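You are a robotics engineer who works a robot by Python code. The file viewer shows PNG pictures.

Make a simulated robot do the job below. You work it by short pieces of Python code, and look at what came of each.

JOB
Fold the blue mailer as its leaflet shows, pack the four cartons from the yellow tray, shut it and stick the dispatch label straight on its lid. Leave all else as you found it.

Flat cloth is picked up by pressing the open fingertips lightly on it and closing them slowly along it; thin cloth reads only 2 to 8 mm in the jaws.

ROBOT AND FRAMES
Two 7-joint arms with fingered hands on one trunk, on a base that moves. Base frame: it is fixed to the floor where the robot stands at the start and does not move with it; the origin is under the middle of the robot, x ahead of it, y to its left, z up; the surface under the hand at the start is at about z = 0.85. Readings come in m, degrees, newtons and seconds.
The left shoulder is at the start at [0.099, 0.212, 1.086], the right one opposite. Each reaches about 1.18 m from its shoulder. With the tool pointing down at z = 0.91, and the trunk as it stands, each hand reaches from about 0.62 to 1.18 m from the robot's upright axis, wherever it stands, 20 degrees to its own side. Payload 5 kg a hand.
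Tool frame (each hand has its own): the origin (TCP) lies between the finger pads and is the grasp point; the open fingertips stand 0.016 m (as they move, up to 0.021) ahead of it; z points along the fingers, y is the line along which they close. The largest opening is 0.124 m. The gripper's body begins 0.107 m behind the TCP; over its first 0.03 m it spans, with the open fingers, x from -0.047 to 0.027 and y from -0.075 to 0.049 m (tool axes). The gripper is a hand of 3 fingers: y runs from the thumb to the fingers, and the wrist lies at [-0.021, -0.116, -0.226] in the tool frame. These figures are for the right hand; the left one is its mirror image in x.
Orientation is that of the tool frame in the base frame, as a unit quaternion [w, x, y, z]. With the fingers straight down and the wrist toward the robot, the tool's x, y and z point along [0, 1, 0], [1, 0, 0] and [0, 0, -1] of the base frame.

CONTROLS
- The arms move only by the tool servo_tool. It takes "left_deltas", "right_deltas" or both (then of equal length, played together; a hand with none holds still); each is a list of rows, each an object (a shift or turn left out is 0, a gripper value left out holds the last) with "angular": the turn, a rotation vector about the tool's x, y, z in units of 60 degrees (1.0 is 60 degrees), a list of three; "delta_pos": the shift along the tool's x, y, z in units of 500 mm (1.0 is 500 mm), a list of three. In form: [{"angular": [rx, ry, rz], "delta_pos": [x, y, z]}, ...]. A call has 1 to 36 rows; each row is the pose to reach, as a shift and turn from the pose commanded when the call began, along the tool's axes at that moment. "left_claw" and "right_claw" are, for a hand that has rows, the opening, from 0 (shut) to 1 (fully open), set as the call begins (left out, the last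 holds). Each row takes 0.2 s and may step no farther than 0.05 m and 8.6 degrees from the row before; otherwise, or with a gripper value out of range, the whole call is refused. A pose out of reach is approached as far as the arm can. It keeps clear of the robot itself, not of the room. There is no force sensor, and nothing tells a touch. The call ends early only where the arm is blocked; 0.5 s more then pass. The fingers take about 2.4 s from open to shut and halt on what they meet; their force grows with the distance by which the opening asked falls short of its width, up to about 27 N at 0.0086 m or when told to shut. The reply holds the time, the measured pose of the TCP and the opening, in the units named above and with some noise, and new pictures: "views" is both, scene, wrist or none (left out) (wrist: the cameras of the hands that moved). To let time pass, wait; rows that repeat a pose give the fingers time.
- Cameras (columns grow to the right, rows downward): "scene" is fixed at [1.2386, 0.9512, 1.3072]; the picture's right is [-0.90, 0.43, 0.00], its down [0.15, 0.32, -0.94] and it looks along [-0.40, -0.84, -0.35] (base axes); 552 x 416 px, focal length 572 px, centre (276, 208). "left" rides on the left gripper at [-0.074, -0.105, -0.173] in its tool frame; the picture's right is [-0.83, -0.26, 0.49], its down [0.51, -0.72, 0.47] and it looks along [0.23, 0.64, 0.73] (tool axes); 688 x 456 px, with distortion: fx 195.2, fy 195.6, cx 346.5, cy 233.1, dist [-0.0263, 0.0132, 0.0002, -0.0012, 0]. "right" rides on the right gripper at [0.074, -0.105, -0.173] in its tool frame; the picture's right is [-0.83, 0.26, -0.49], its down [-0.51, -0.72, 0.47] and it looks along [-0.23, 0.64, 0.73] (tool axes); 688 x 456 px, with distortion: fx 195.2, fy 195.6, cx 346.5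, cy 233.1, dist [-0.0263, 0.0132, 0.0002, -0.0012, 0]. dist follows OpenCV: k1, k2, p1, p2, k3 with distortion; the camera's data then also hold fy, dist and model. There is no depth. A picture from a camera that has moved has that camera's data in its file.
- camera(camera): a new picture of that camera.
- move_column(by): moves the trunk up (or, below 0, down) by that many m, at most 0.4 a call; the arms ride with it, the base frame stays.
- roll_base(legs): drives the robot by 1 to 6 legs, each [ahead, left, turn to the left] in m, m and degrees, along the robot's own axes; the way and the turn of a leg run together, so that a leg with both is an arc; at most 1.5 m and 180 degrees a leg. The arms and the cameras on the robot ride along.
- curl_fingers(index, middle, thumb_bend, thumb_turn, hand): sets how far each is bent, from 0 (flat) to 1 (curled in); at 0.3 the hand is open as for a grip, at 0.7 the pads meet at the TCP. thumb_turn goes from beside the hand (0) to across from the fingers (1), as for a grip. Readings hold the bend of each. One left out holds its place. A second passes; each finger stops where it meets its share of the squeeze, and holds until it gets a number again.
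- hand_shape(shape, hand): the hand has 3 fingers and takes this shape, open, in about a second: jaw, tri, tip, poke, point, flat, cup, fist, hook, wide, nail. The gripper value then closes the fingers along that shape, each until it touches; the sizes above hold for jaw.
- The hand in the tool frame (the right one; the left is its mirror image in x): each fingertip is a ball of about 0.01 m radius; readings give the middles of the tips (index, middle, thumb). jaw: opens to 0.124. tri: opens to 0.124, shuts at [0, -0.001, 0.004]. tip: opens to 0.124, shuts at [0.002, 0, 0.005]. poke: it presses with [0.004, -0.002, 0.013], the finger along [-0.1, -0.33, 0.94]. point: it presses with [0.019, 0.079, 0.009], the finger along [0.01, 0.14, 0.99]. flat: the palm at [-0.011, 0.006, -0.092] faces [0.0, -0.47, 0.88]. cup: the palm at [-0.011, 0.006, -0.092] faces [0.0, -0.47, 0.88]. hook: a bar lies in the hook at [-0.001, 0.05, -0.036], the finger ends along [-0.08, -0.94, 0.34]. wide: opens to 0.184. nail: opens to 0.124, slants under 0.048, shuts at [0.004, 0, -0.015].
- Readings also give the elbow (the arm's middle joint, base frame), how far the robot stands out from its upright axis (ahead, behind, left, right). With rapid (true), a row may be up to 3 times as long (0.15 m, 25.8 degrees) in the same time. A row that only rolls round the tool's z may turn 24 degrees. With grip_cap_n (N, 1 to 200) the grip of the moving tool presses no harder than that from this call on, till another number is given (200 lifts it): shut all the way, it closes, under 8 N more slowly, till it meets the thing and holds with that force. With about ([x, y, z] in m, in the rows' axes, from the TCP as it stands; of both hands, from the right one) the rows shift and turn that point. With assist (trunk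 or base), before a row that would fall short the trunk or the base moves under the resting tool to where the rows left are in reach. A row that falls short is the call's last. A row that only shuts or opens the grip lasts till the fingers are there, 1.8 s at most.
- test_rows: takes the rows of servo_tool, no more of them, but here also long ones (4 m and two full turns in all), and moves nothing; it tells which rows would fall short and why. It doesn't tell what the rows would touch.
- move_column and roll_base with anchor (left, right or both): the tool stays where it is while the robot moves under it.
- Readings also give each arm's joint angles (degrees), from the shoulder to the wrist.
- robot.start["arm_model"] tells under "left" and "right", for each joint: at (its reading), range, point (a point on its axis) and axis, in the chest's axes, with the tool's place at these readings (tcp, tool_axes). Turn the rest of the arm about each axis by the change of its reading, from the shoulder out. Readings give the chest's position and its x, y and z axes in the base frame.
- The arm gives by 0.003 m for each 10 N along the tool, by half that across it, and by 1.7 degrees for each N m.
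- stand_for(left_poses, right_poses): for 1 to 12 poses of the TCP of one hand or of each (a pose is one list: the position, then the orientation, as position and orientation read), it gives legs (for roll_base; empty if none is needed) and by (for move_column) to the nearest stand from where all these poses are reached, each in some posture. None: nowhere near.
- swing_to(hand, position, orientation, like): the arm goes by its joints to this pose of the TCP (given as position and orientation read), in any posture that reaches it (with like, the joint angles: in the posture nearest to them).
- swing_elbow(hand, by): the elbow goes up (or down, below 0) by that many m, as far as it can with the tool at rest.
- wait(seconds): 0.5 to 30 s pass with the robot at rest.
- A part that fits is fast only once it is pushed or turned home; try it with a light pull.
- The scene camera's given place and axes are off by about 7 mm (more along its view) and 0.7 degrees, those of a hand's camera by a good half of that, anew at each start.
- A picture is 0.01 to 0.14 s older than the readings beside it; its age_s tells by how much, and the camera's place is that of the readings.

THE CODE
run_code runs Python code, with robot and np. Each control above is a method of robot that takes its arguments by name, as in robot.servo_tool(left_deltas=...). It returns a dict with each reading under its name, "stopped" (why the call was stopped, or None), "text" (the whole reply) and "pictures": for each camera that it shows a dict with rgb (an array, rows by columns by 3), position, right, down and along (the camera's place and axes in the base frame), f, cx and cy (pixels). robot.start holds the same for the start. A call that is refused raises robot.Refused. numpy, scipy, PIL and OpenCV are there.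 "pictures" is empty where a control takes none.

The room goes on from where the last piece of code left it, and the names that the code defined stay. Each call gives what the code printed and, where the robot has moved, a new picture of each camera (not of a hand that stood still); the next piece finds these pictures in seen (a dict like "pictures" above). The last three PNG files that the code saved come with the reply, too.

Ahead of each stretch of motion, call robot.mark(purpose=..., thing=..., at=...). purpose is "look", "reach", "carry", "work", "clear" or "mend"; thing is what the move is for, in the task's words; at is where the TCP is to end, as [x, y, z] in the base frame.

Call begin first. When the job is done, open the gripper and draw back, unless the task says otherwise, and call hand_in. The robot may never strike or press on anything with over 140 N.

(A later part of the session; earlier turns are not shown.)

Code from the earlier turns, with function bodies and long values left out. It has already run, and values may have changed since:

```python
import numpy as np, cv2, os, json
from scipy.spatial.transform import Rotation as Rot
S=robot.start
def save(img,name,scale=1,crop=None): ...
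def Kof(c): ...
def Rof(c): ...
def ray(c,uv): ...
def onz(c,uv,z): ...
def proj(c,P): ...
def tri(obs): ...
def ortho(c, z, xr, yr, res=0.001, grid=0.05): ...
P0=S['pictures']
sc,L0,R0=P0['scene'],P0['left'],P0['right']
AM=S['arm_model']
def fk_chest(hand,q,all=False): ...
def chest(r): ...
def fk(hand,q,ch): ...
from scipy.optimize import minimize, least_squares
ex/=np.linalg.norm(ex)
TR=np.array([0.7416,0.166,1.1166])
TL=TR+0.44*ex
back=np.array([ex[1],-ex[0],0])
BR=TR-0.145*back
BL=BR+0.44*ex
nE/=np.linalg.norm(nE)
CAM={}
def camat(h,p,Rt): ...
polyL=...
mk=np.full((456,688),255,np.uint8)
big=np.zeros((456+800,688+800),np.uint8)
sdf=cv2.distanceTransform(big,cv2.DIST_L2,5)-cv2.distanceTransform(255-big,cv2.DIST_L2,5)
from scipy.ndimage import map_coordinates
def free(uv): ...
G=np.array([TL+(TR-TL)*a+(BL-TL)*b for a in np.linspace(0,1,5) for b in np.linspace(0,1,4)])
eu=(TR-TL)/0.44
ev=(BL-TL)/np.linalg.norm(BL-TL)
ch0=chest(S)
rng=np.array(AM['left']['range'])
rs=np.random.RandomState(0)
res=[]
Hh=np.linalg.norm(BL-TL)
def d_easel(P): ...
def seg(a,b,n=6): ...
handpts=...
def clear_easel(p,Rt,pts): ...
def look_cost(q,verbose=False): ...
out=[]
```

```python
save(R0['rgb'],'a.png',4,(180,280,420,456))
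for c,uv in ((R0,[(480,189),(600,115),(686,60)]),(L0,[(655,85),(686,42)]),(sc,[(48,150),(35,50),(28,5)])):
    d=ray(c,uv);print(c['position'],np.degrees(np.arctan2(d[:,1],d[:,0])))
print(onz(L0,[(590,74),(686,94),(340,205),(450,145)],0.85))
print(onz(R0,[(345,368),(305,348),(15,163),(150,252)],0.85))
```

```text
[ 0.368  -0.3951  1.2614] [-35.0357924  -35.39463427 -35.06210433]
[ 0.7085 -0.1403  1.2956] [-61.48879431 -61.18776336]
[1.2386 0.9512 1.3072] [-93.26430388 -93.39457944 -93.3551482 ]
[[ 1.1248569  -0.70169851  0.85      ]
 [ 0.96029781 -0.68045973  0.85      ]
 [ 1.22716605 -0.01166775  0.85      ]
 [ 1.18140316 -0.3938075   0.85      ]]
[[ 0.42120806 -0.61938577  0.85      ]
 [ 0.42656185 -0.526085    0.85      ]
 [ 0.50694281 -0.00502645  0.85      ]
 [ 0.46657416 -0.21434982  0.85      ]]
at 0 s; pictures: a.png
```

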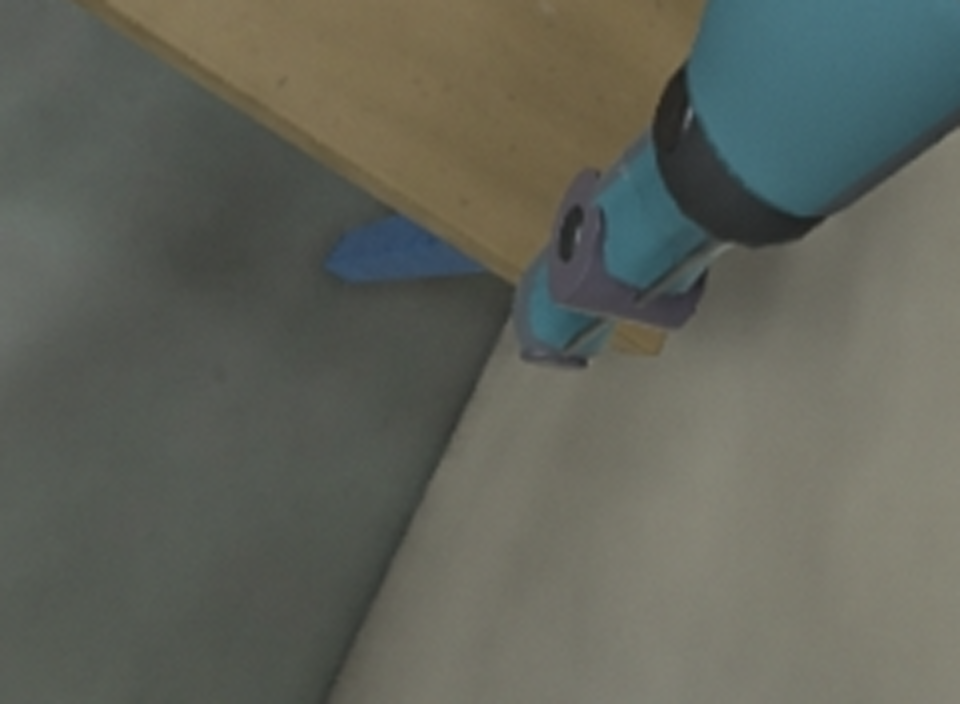

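```python
def quat(Rt): return np.roll(Rot.from_matrix(Rt).as_quat(),1)
def mat(q): return Rot.from_quat(np.roll(q,-1)).as_matrix()
qa=np.array(S['left_joint angles']);qb=out[0][1]
for s in np.linspace(0,1,11):
    p,Rt,pts,_=fk('left',qa+(qb-qa)*s,ch0);print(round(s,1),p.round(3),round(clear_easel(p,Rt,pts),3),pts[3].round(2))
pL,RL,_,_=fk('left',qb,ch0)
def rows_from(p0,R0_,poses):
    return [{'delta_pos':(R0_.T@(np.array(p)-p0)/0.5).tolist(),'angular':(Rot.from_matrix(R0_.T@Rm).as_rotvec()/np.radians(60)).tolist()} for p,Rm in poses]
from scipy.spatial.transform import Slerp
p0=np.array(S['left_position']);Rl0=mat(S['left_orientation'])
sl=Slerp([0,1],Rot.from_matrix([Rl0,RL]))
poses=[]
for s in np.linspace(0,1,15)[1:]:
    p=p0+(pL-p0)*s+np.array([-0.02,0,0.06])*np.sin(np.pi*s)**0.7*(s<1)
    poses.append((p,sl(s).as_matrix()))
r=robot.test_rows(left_deltas=rows_from(p0,Rl0,poses));print(r)
```

```text
0.0 [ 0.813 -0.068  1.122] 0.059 [0.57 0.26 1.05]
0.1 [ 0.82  -0.022  1.125] 0.061 [0.57 0.29 1.04]
0.2 [0.825 0.025 1.129] 0.064 [0.56 0.31 1.04]
0.3 [0.828 0.072 1.132] 0.053 [0.56 0.34 1.03]
0.4 [0.83  0.12  1.136] 0.009 [0.55 0.37 1.02]
0.5 [0.83  0.169 1.141] 0.007 [0.54 0.4  1.01]
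0.6 [0.827 0.218 1.146] 0.009 [0.52 0.42 1.01]
0.7 [0.823 0.266 1.153] 0.014 [0.51 0.45 1.  ]
0.8 [0.817 0.313 1.161] 0.023 [0.49 0.47 1.  ]
0.9 [0.808 0.36  1.17 ] 0.036 [0.48 0.49 1.  ]
1.0 [0.796 0.404 1.182] 0.054 [0.46 0.52 0.99]
{'stopped': None, 'text': 'every row is in reach\nleft fingertips at the last pose, as now bent (base frame): [[0.836, 0.345, 1.166], [0.853, 0.356, 1.181], [0.757, 0.463, 1.188]]', 'every row is in reach': '', 'left fingertips at the last pose, as now bent (base frame)': [[0.836, 0.345, 1.166], [0.853, 0.356, 1.181], [0.757, 0.463, 1.188]], 'pictures': {}}
at 0 s; pictures: scene
```

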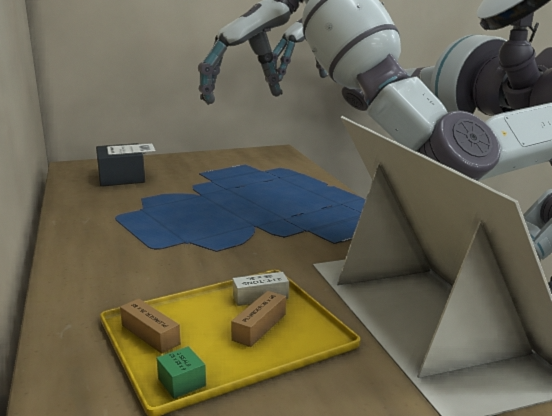

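```python
CMD={h:(np.array(S[h+'_position']),mat(S[h+'_orientation'])) for h in('left','right')}
LAST=dict(S)
def upd(r):
    for k,v in r.items():
        if k!='pictures': LAST[k]=v
def meas(h): return np.array(LAST[h+'_position']),mat(LAST[h+'_orientation'])
def sync(h=None):
    for k in ([h] if h else ('left','right')): CMD[k]=meas(k)
def status(hs=('left','right')):
    print('t',LAST['t'],'stopped',LAST['stopped'])
    for h in hs:
        p,Rm=meas(h);e=p-CMD[h][0];a=np.degrees(Rot.from_matrix(Rm@CMD[h][1].T).as_rotvec())
        print(h,p.round(4),'err mm',(e*1000).round(1),'deg',a.round(1),'gap',LAST.get(h+'_finger_gap'),'q',LAST[h+'_joint angles'],'elbow',LAST[h+'_elbow'],'bend',LAST.get(h+'_bend'))
def play(left=None,right=None,test=False,**kw):
    n=max(len(left or []),len(right or []));args={}
    tr={}
    for h,ps in(('left',left),('right',right)):
        if ps:
            ps=list(ps)+[ps[-1]]*(n-len(ps));tr[h]=ps
            args[h+'_deltas']=rows_from(*CMD[h],ps)
    if test:
        r=robot.test_rows(**args);print(r['text']);return r
    r=robot.servo_tool(**args,**kw);upd(r)
    for h in tr: CMD[h]=(np.array(tr[h][-1][0]),tr[h][-1][1])
    if r['stopped']: print('STOPPED',r['text'])
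    return r
robot.mark(purpose='look',thing='leaflet',at=pL.round(3).tolist())
r=play(left=poses,views='both');status()
LK=r['pictures']['left']
def rectify(c,O,U,V,w,h,res):
    a,b=np.meshgrid(np.arange(0,w,res),np.arange(0,h,res))
    uv=proj(c,O+a.reshape(-1,1)*U+b.reshape(-1,1)*V).astype(np.float32)
    return cv2.remap(c['rgb'],uv[:,0].reshape(a.shape),uv[:,1].reshape(a.shape),cv2.INTER_LANCZOS4)
save(rectify(LK,TL-0.03*eu-0.03*ev,eu,ev,0.5,0.36,0.00033),'leaf.png')
```

```text
t 3.3 stopped None
left [0.7996 0.4051 1.1822] err mm [3.3 0.8 0.5] deg [-0.3 -0.2 -0.4] gap 0.1234 q [124.8, 60.3, -51.4, 99.7, 75.3, -85.2, -33.7] elbow [0.3594, 0.6143, 1.1151] bend [0.3, 0.3, 0.3, 0.97]
right [ 0.4725 -0.4682  1.0894] err mm [1.1 1.2 2. ] deg [0. 0. 0.] gap 0.1236 q [30.9, 75.1, 51.8, 132.4, 87.8, -104.0, 31.2] elbow [0.1102, -0.6813, 0.9968] bend [0.3, 0.3, 0.3, 0.97]
at 3 s; pictures: scene, left, leaf.png
```

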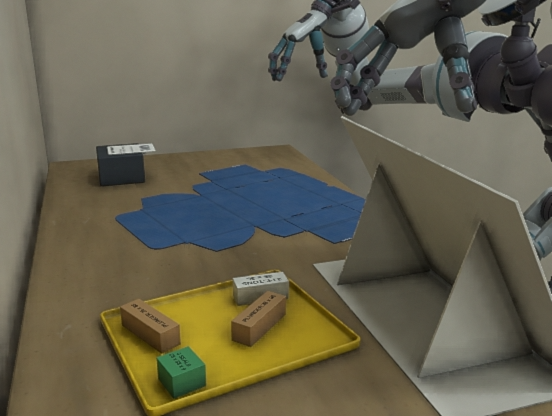

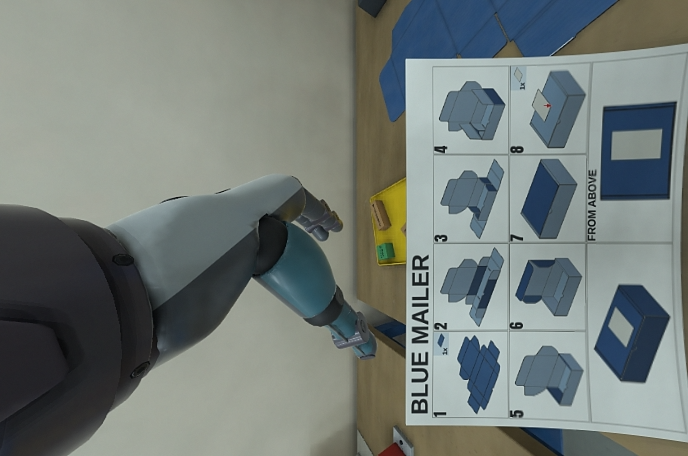

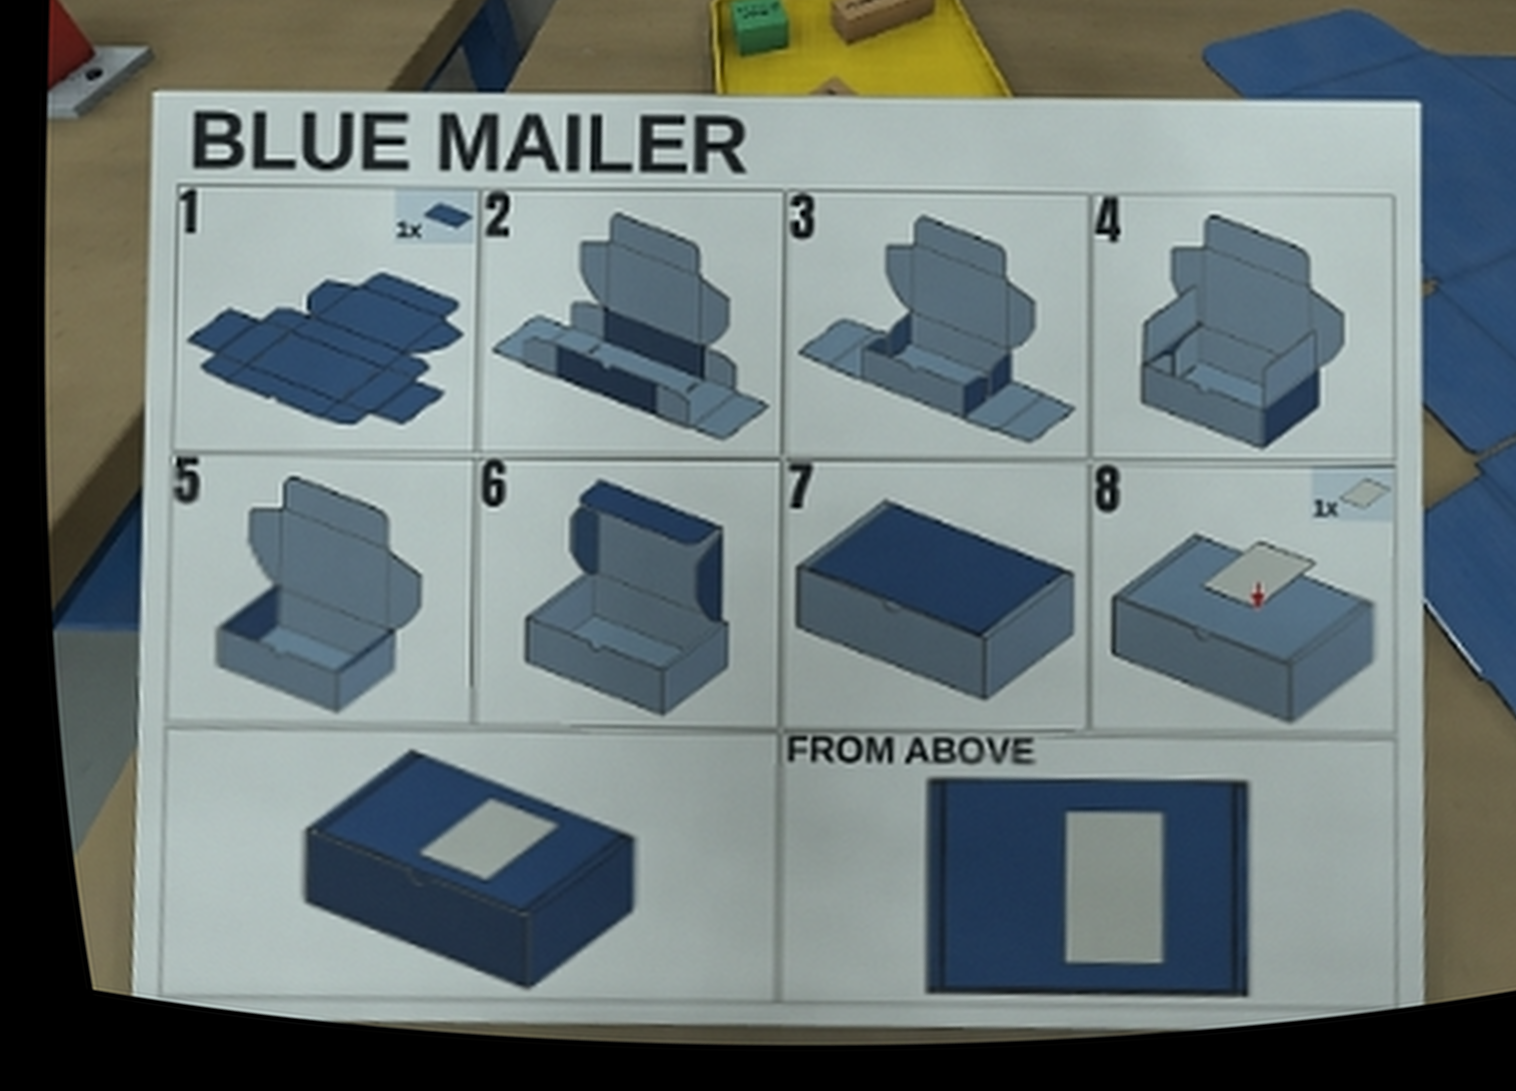

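```python
def shot(name,n=1):
    cs=[robot.camera(camera=name)['pictures'][name] for i in range(n)]
    c=dict(cs[0])
    if n>1:
        c['rgb']=np.clip(np.mean([x['rgb'].astype(float) for x in cs],0)+0.5,0,255).astype(np.uint8)
        for k in('position','right','down','along'): c[k]=np.mean([x[k] for x in cs],0)
    return c
LK=shot('left',6)
im=rectify(LK,TL-0.03*eu-0.03*ev,eu,ev,0.5,0.36,0.00033/2)
save(im,'a.png',1,(950,370,2800,920));save(im,'b.png',1,(330,900,2200,1450));save(im,'c.png',1,(1550,900,2800,2020))
```

```text
at 3 s; pictures: a.png, b.png, c.png
```

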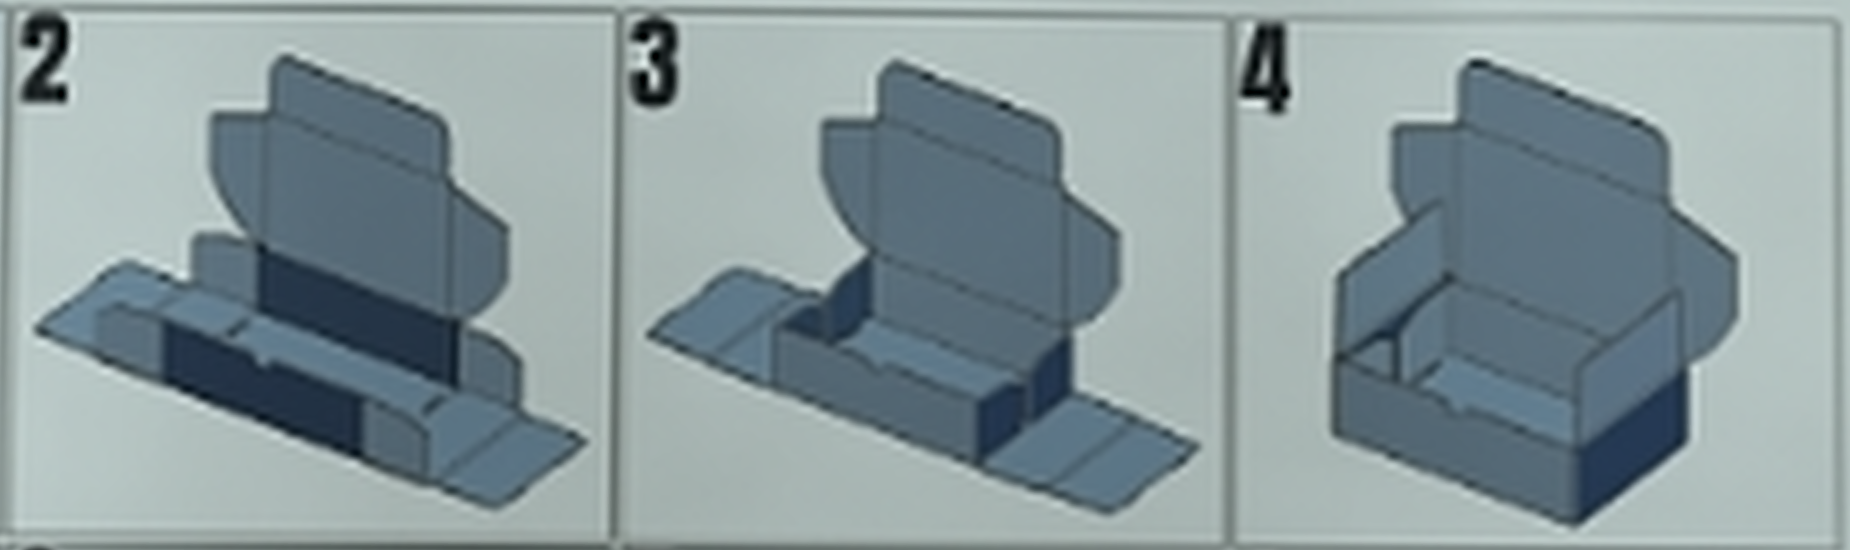

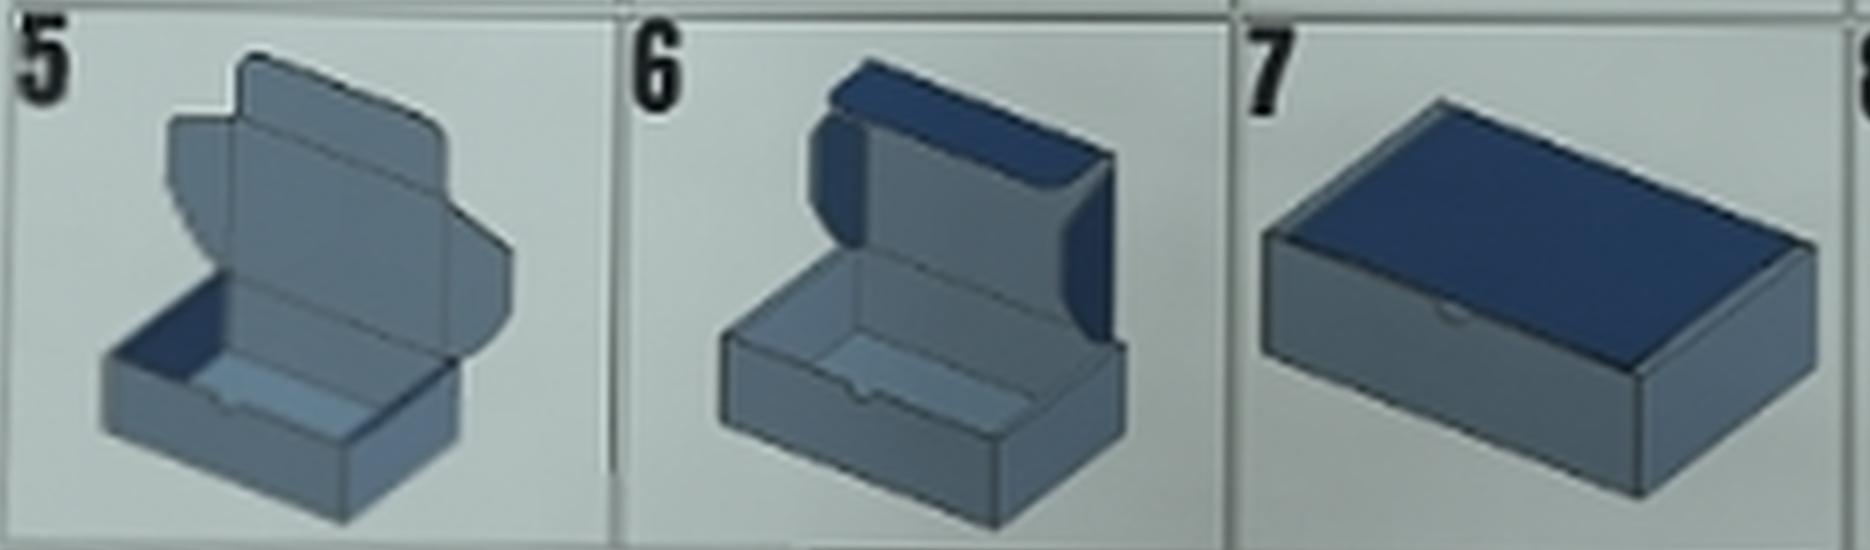

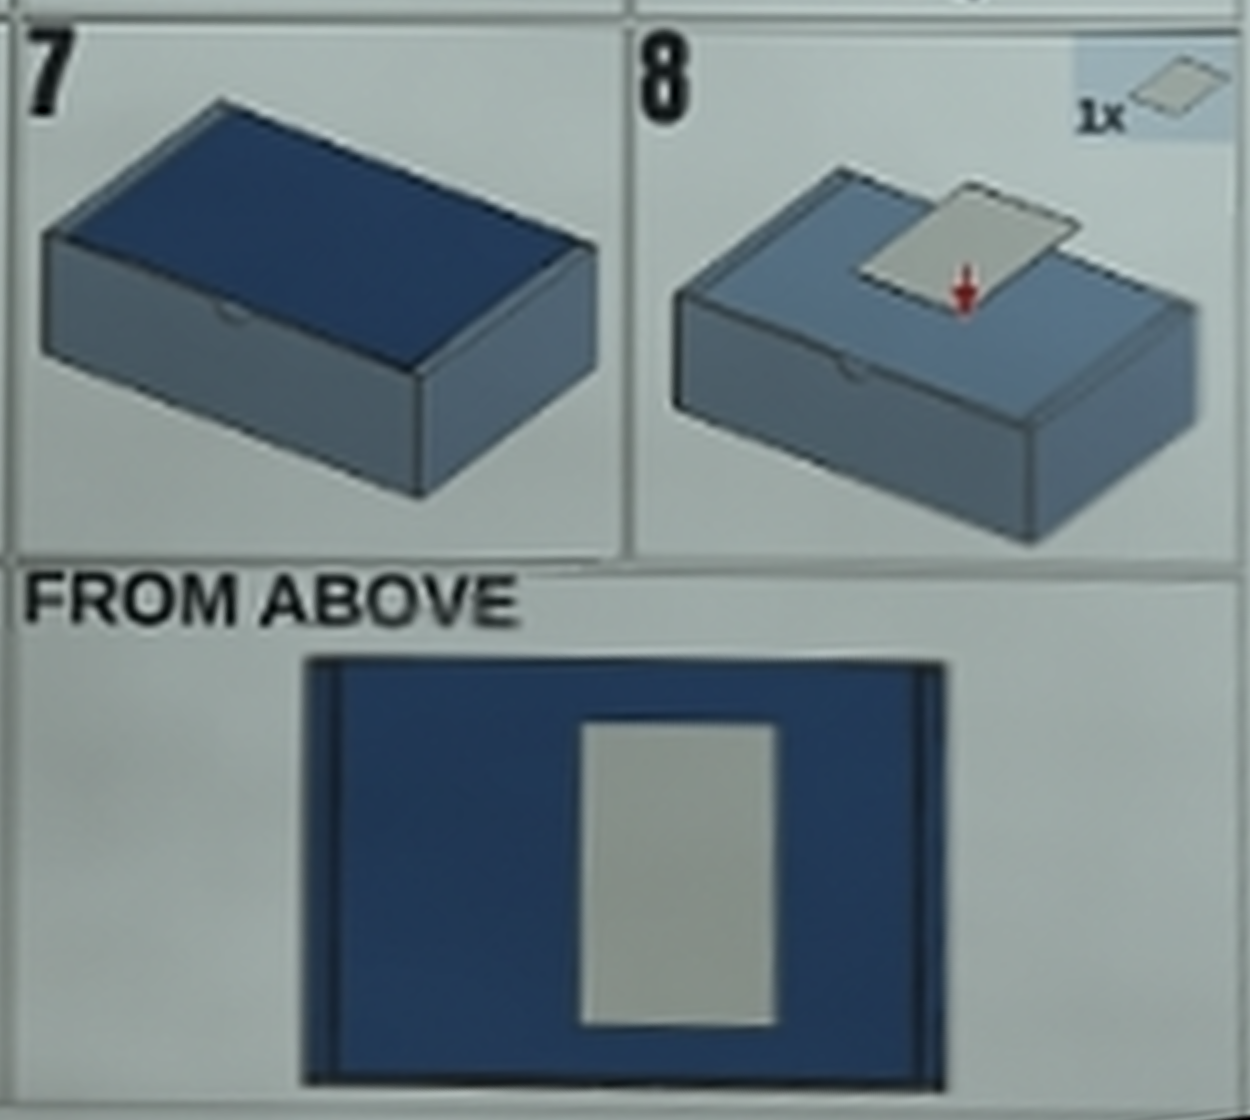

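```python
SC1=shot('scene',8);R1=shot('right',8)
save(SC1['rgb'],'a.png',7,(320,0,490,130))
save(SC1['rgb'],'b.png',6,(105,140,375,260))
save(R1['rgb'],'c.png',5,(0,70,340,270))
```

```text
at 3 s; pictures: a.png, b.png, c.png
```

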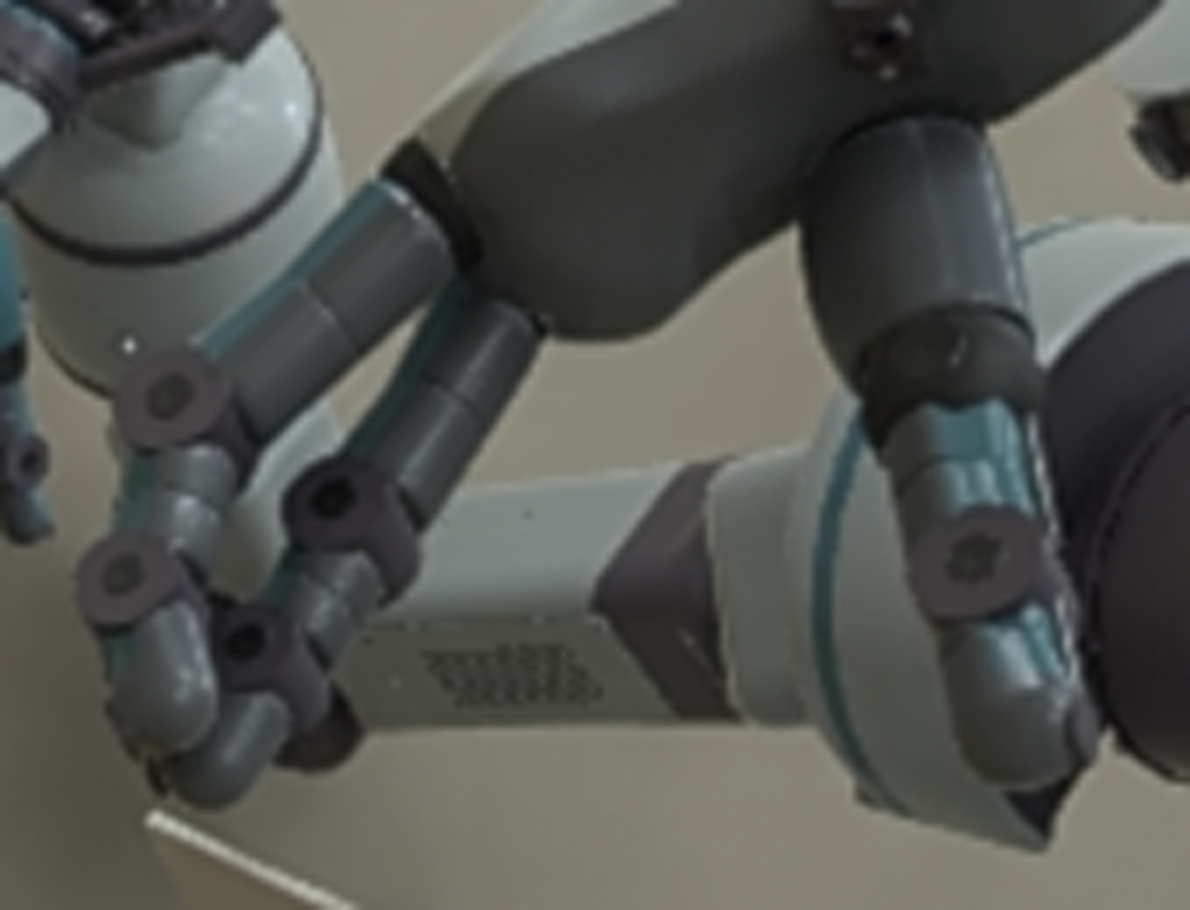

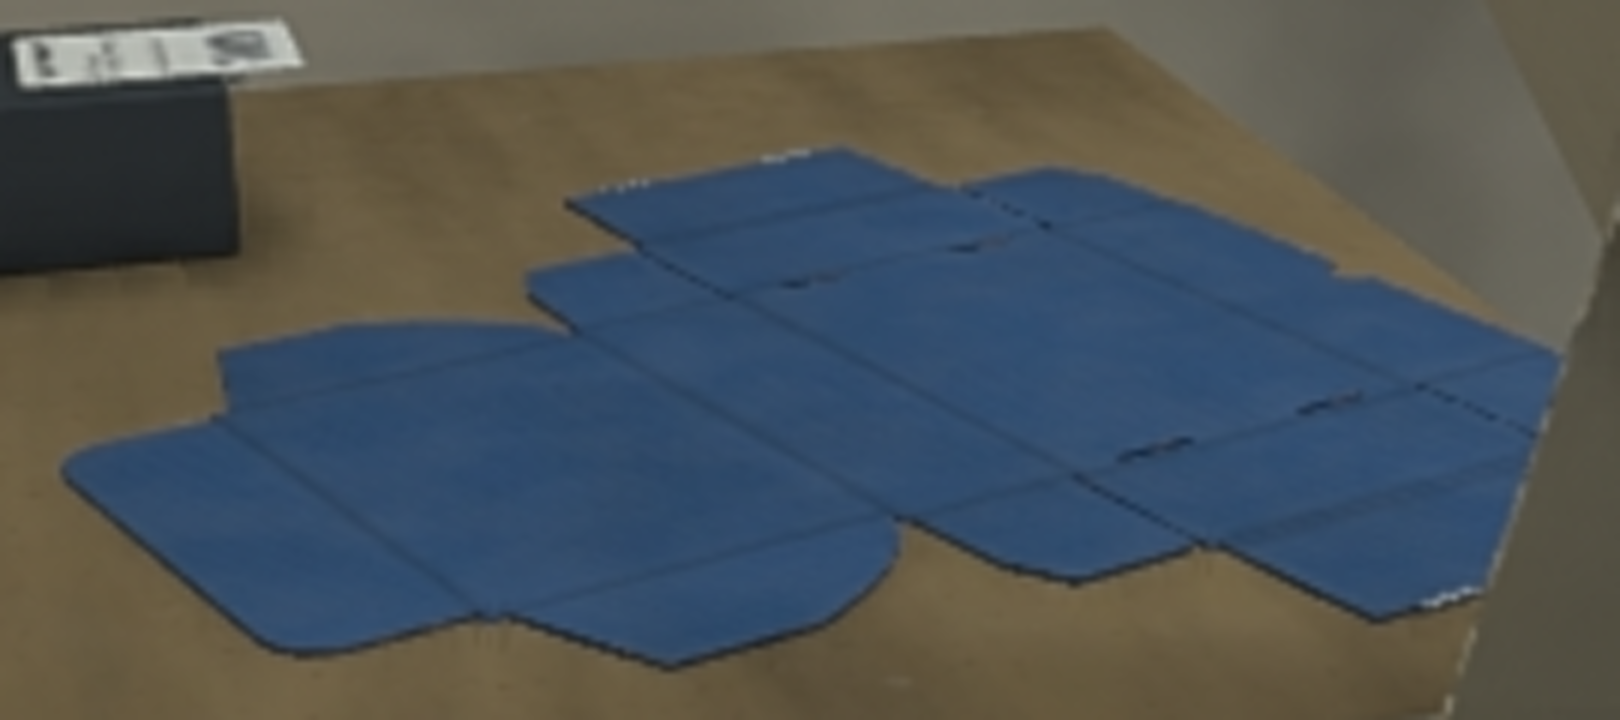

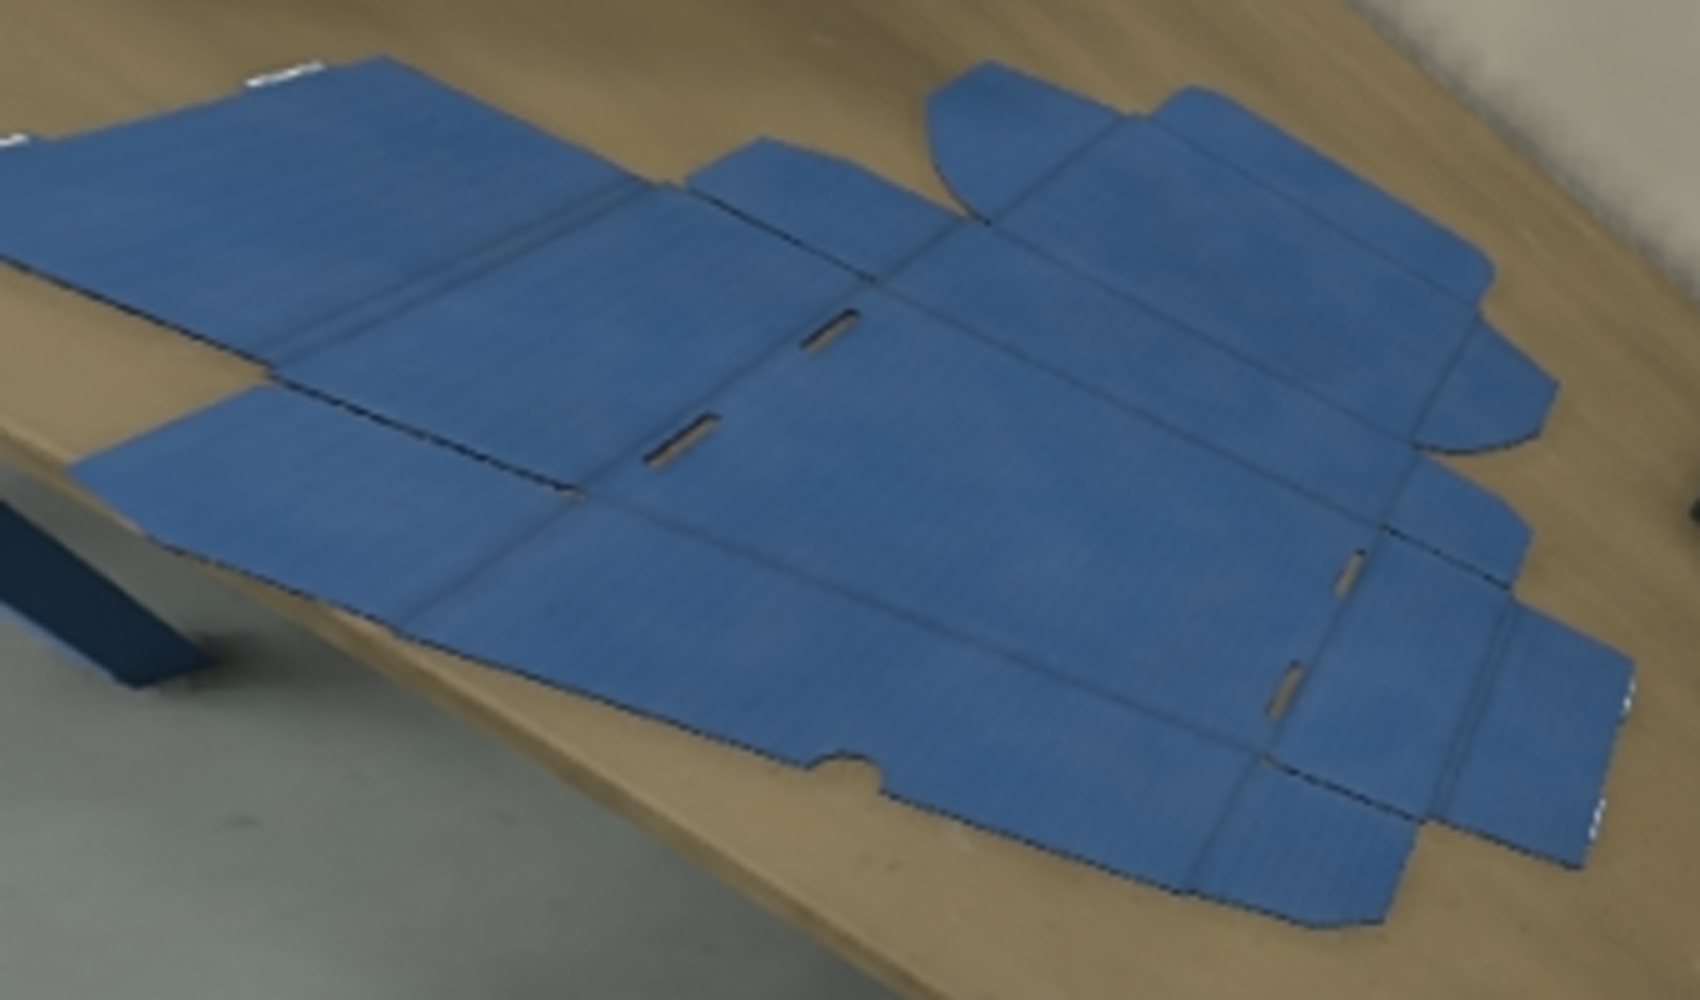

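```python
save(L0['rgb'],'a.png',5,(340,195,688,456))
save(LK['rgb'],'b.png',6,(350,0,630,130))
save(L0['rgb'],'c.png',8,(485,90,645,200))
```

```text
at 3 s; pictures: a.png, b.png, c.png
```

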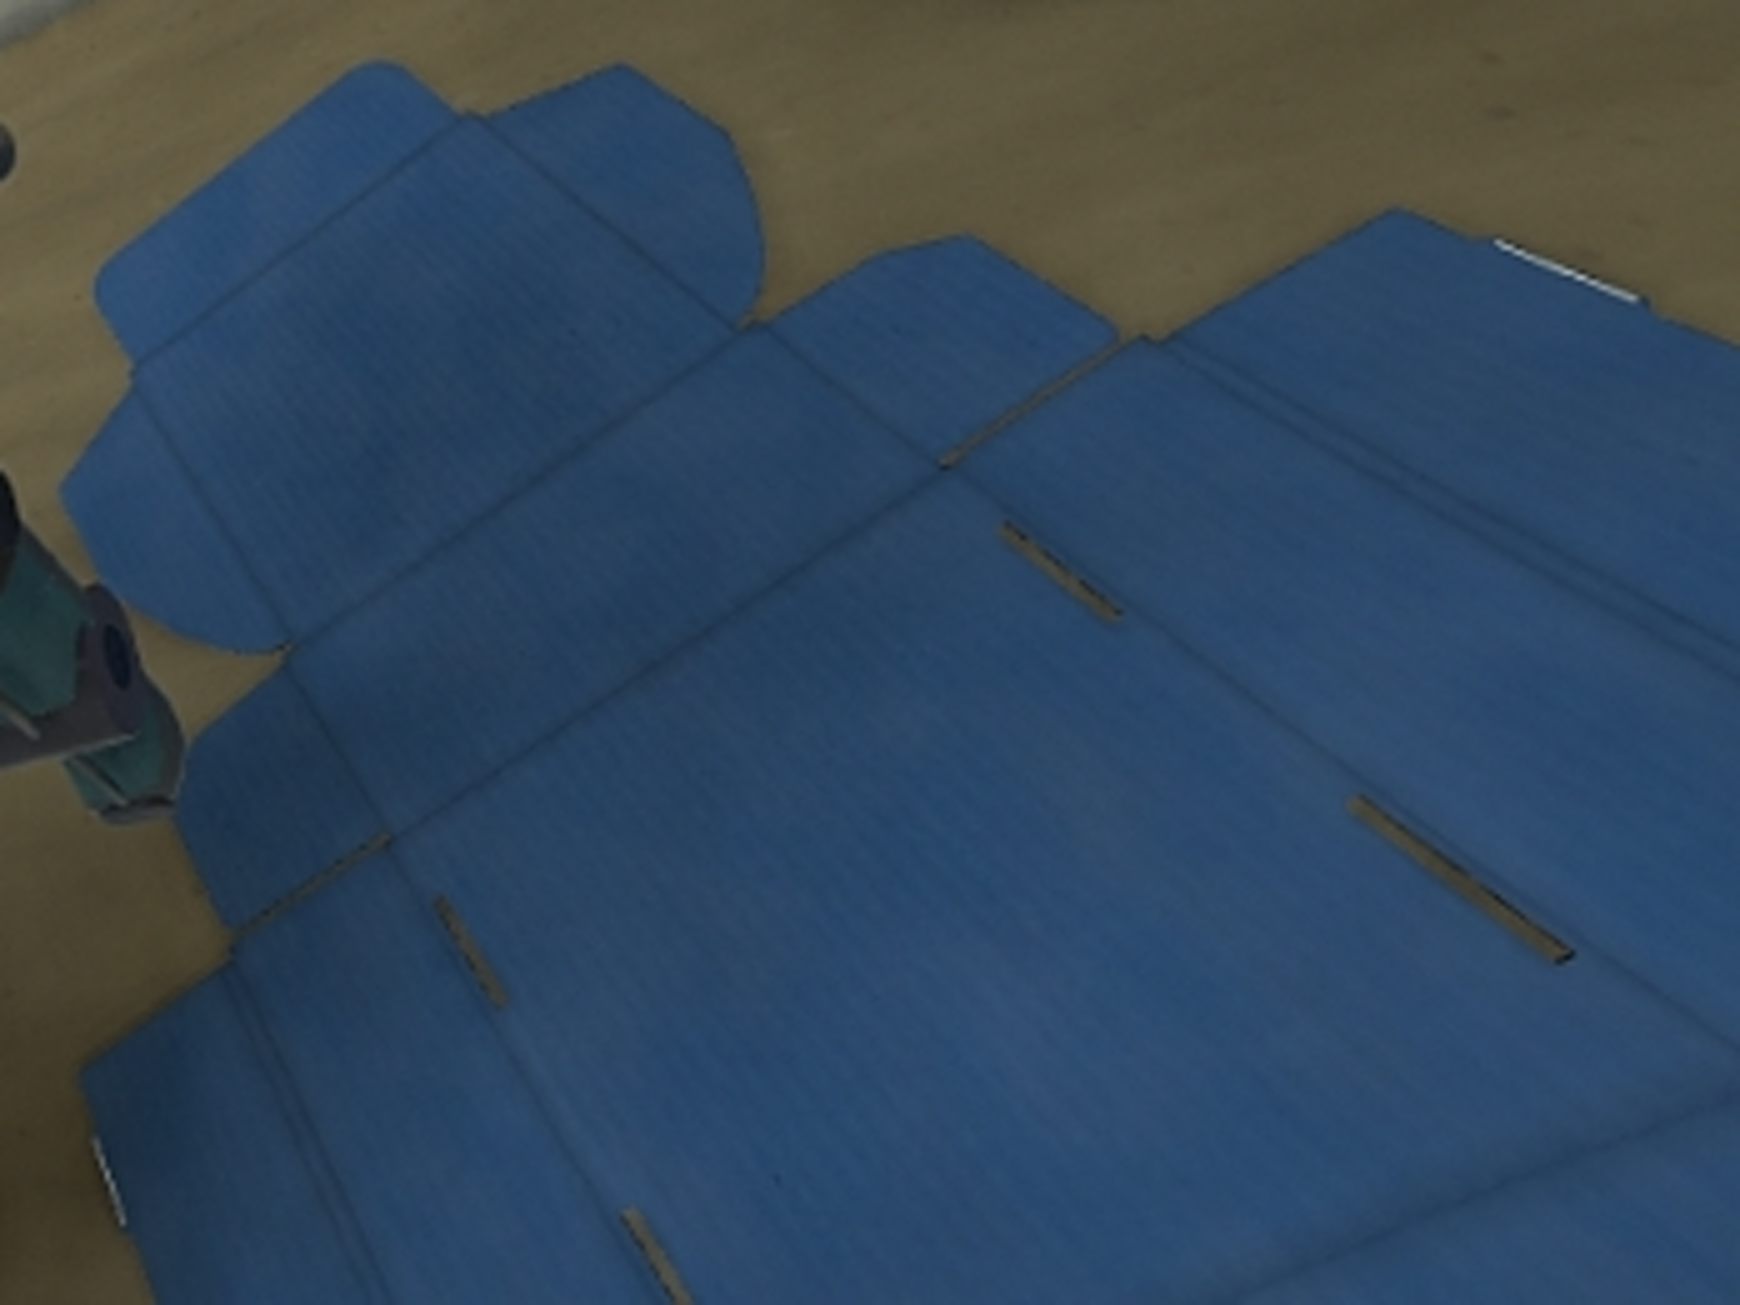

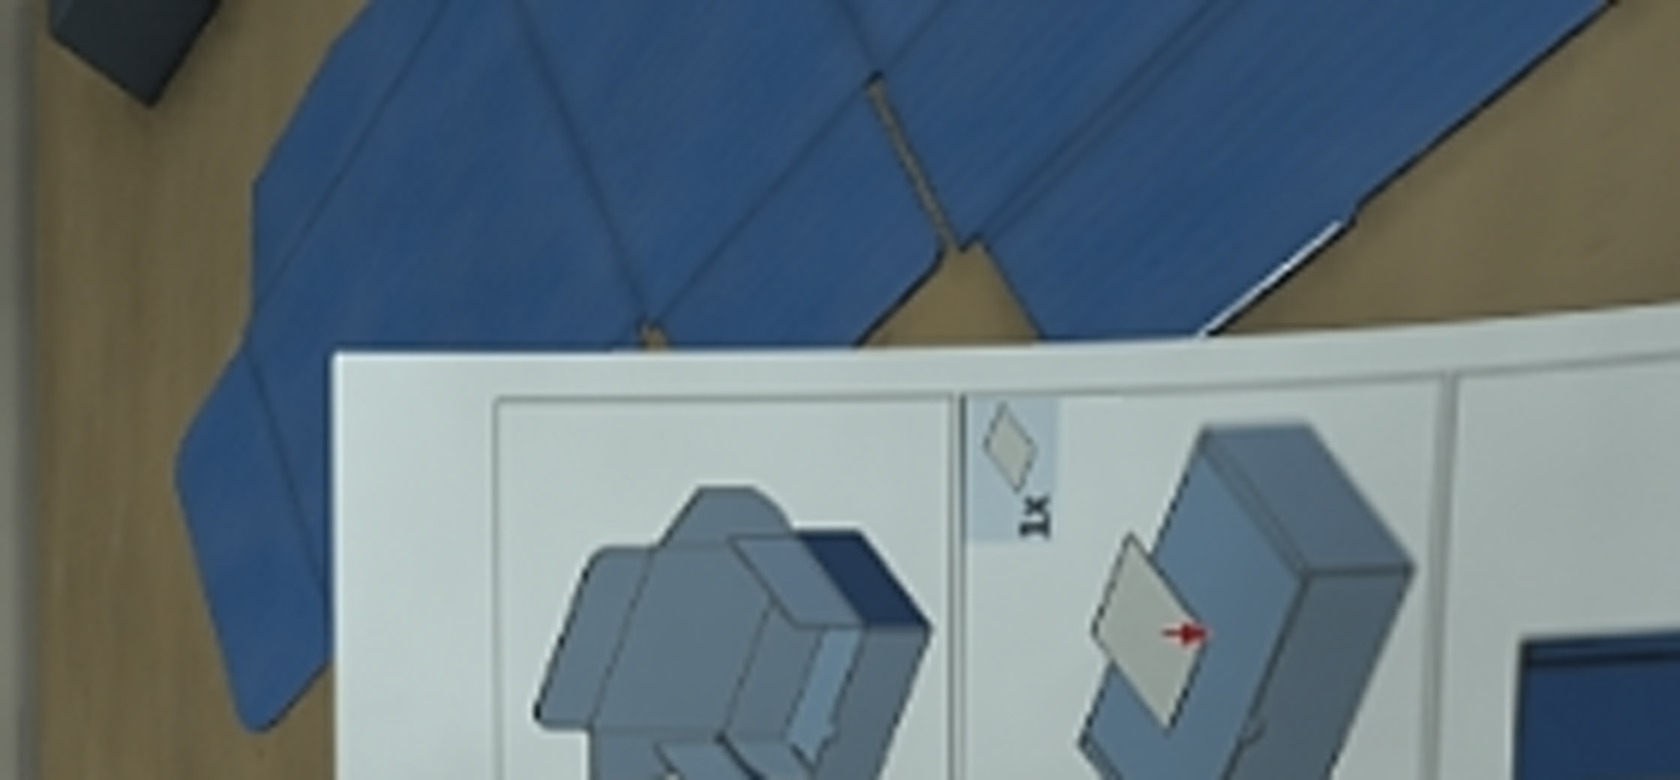

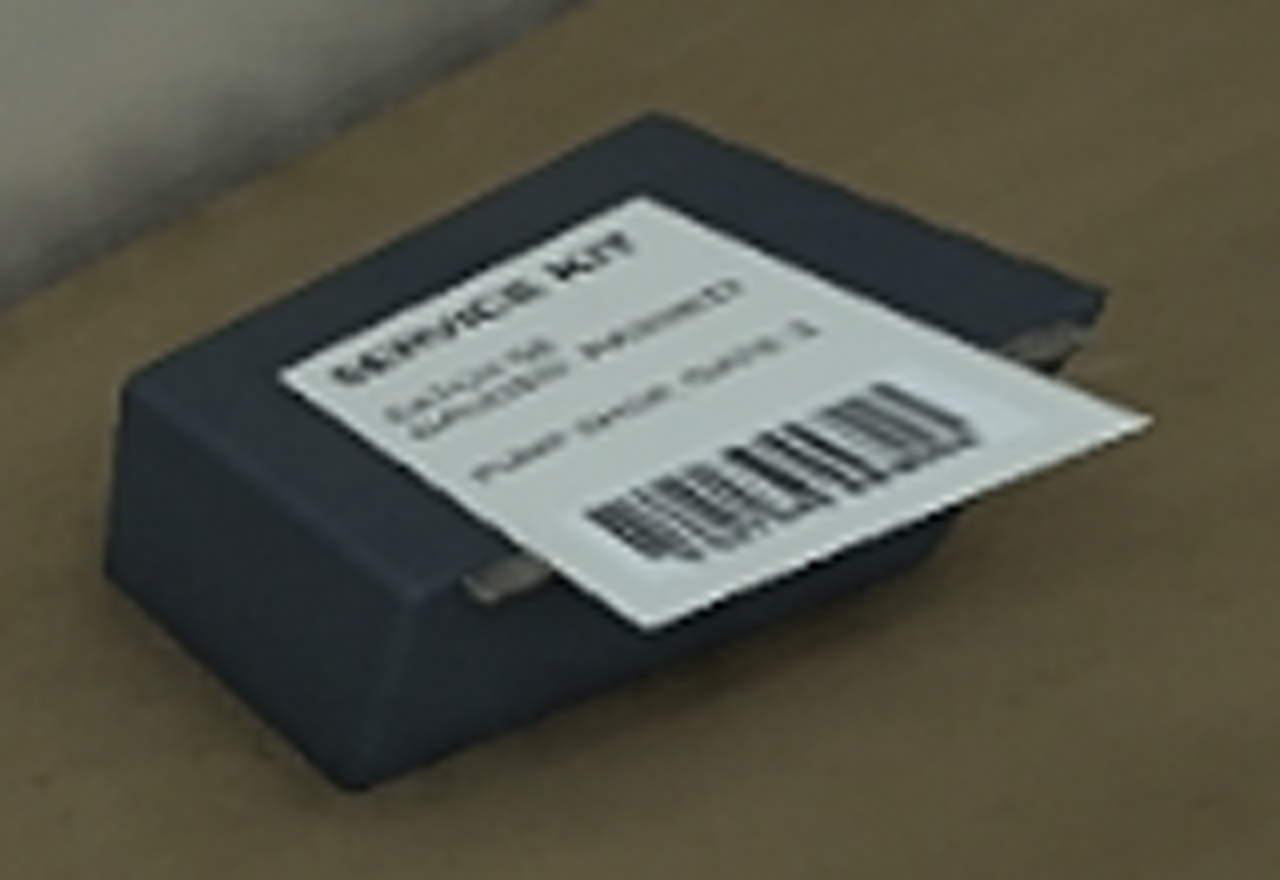

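```python
def Z(pts,s,o): return {k:(v[0]/s+o[0],v[1]/s+o[1]) for k,v in pts.items()}
# names: feature + side (L/R)
oR=Z({'bfL':(580,492),'bfR':(1265,760),'bbL':(878,282),'bbR':(1385,527),'ibL':(385,57),'ibR':(1634,660),'ifR':(1583,867),'ebL':(765,137),'ebR':(1532,530),'efL':(67,467),'efR':(1383,920),'w1L':(990,61),'w1R':(1559,383),'w2L':(926,100),'w2R':(1536,436),'lhL':(990,222),'lhR':(1415,442),'lfL':(1128,114),'lfR':(1480,310),'nL':(808,767),'nR':(881,793),'ftL':(400,630),'ftR':(1185,890),'s2L':(803,349),'s1L':(856,312),'s4L':(647,464),'s3L':(716,415),'s2R':(1342,592),'s1R':(1361,551),'s4R':(1273,716),'s3R':(1297,662),'obL':(668,183),'obR':(1512,590),'ofL':(270,376),'ofR':(1425,820)},5,(0,70))
oS=Z({'bbL':(1077,476),'bbR':(732,297),'bfR':(1047,226),'bfL':(1420,386),'ibR':(566,202),'ifR':(843,147),'ibL':(1378,617),'ebL':(1078,579),'ebR':(526,272),'efR':(1050,167),'w1L':(671,662),'w1R':(217,352),'w2L':(828,620),'w2R':(335,326),'lhL':(893,514),'lhR':(577,333),'lfL':(485,612),'lfR':(213,415),'nR':(1337,268),'nL':(1373,277),'obL':(1200,544)},6,(105,140))
oL=Z({'bbL':(390,843),'bbR':(945,467),'ibL':(79,1075),'ibR':(1397,207),'ebR':(968,235),'w1L':(59,488),'w1R':(623,63),'w2R':(725,130),'lhL':(296,645),'lhR':(738,330),'lfL':(131,374),'lfR':(470,113),'s1L':(437,899),'s2L':(504,1005),'s3L':(628,1211),'s1R':(1003,523),'s2R':(1121,618),'s3R':(1352,799),'s4R':(1568,959),'obL':(232,948),'obR':(1143,337)},5,(340,195))
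oK=Z({'bbR':(878,75),'lhR':(645,325),'obR':(963,250)},6,(350,0))
# LK sees the left side of the blank
oK={k[:-1]+'L':v for k,v in oK.items()}
feat={'bf':(-.082,.121),'bb':(.082,.121),'ib':(.075,.275),'if':(-.075,.275),'eb':(.135,.195),'ef':(-.135,.195),'w1':(.28,.18),'w2':(.24,.18),'lh':(.155,.115),'lf':(.31,.115),'n':(-.155,.012),'ft':(-.155,.121),'s1':(.06,.118),'s2':(.025,.118),'s3':(-.025,.118),'s4':(-.06,.118),'ob':(.08,.195),'of':(-.08,.195)}
names=list(feat);mirror={'bf':'bb','if':'ib','ef':'eb','s4':'s1','s3':'s2','of':'ob'}
ind=[n for n in names if n not in mirror]
def adj(c,d):
    c=dict(c);Rc=Rof(c);c['position']=c['position']+Rc@d[:3];Rc=Rc@Rot.from_rotvec(d[3:]).as_matrix();c['right'],c['down'],c['along']=Rc.T;return c
pl,Rl=meas('left');tipsL=np.array(LAST['left_fingertips'])@Rl.T+pl
tipobs=[(SC1,tipsL[1],(320+165/7,700/7)),(SC1,tipsL[0],(320+205/7,762/7)),(SC1,tipsL[2],(320+1010/7,730/7))]
def unpack(x):
    F={n:x[22+2*i:24+2*i] for i,n in enumerate(ind)}
    for m,n in mirror.items(): F[m]=F[n]*[-1,1]
    return x[:4],{'scene':x[4:10],'left':x[10:16],'right':x[16:22]},F
def resid(x,pr=False):
    b,D,F=unpack(x);ca,sa=np.cos(b[3]),np.sin(b[3]);out=[]
    for c,n,o in((R1,'right',oR),(SC1,'scene',oS),(L0,'left',oL),(LK,'left',oK)):
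        P=[]
        for k in o:
            u,v=F[k[:-1]];v=v*(1 if k[-1]=='L' else -1);P.append([b[0]+ca*u-sa*v,b[1]+sa*u+ca*v,b[2]])
        e=proj(adj(c,D[n]),P)-np.array(list(o.values()));out.append(e.ravel()/0.5)
        if pr: print(n,np.sqrt((e**2).mean()).round(2),{k:tuple(v.round(1)) for k,v in zip(o,e) if np.abs(v).max()>1})
    for c,P,uv in tipobs:
        e=proj(adj(c,D['scene']),[P])[0]-uv;out.append(e/1.2)
        if pr:print('tip',e)
    for n,s in(('scene',1),('left',.55),('right',.55)):
        out.append(D[n][:3]/(0.005*s));out.append(D[n][3:]/np.radians(0.5*s))
    return np.concatenate(out)
x0=np.r_[0.673,-0.173,0.852,np.radians(9.7),np.zeros(18),np.concatenate([feat[n] for n in ind])]
sol=least_squares(resid,x0,loss='soft_l1',x_scale=0.01);resid(sol.x,True)
b,DC,F=unpack(sol.x);print(b[:3],np.degrees(b[3]))
for n in DC: print(n,(DC[n][:3]*1000).round(1),np.degrees(DC[n][3:]).round(2))
for n in F: print(n,(F[n]*1000).round(1))
cov=np.linalg.inv(sol.jac.T@sol.jac);print(np.sqrt(np.diag(cov))[:4])
```

```text
right 0.38 {'lfL': (np.float64(1.9), np.float64(0.1))}
scene 0.56 {'w2R': (np.float64(2.7), np.float64(-0.5)), 'obL': (np.float64(1.6), np.float64(-0.0))}
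left 0.29 {}
left 0.41 {}
tip [-1.1694565  -0.36489548]
tip [0.07767786 0.66552936]
tip [ 0.37385563 -0.58885743]
[ 0.66755126 -0.17753558  0.85389809] 9.852994918670431
scene [ 2.1  3.2 -4.1] [ 0.03  0.49 -0.42]
left [-1.6 -0.6 -6.2] [ 0.04  0.25 -0.11]
right [-0.7 -1.1  4.8] [-0.16 -0.15 -0.18]
bb [ 80.4 119.3]
ib [ 73.1 271.6]
eb [134.2 191.8]
w1 [277.9 172.9]
w2 [221.2 173.6]
lh [154.3 111. ]
lf [307.1 108.8]
n [-152.6   11.2]
ft [-151.5  116.8]
s1 [ 58.4 114.9]
s2 [ 25.4 114.8]
ob [ 80.3 193.6]
bf [-80.4 119.3]
if [-73.1 271.6]
ef [-134.2  191.8]
s4 [-58.4 114.9]
s3 [-25.4 114.8]
of [-80.3 193.6]
[0.00162166 0.00173981 0.00179888 0.0023496 ]
at 3 s; pictures: none, as the robot has not moved
```

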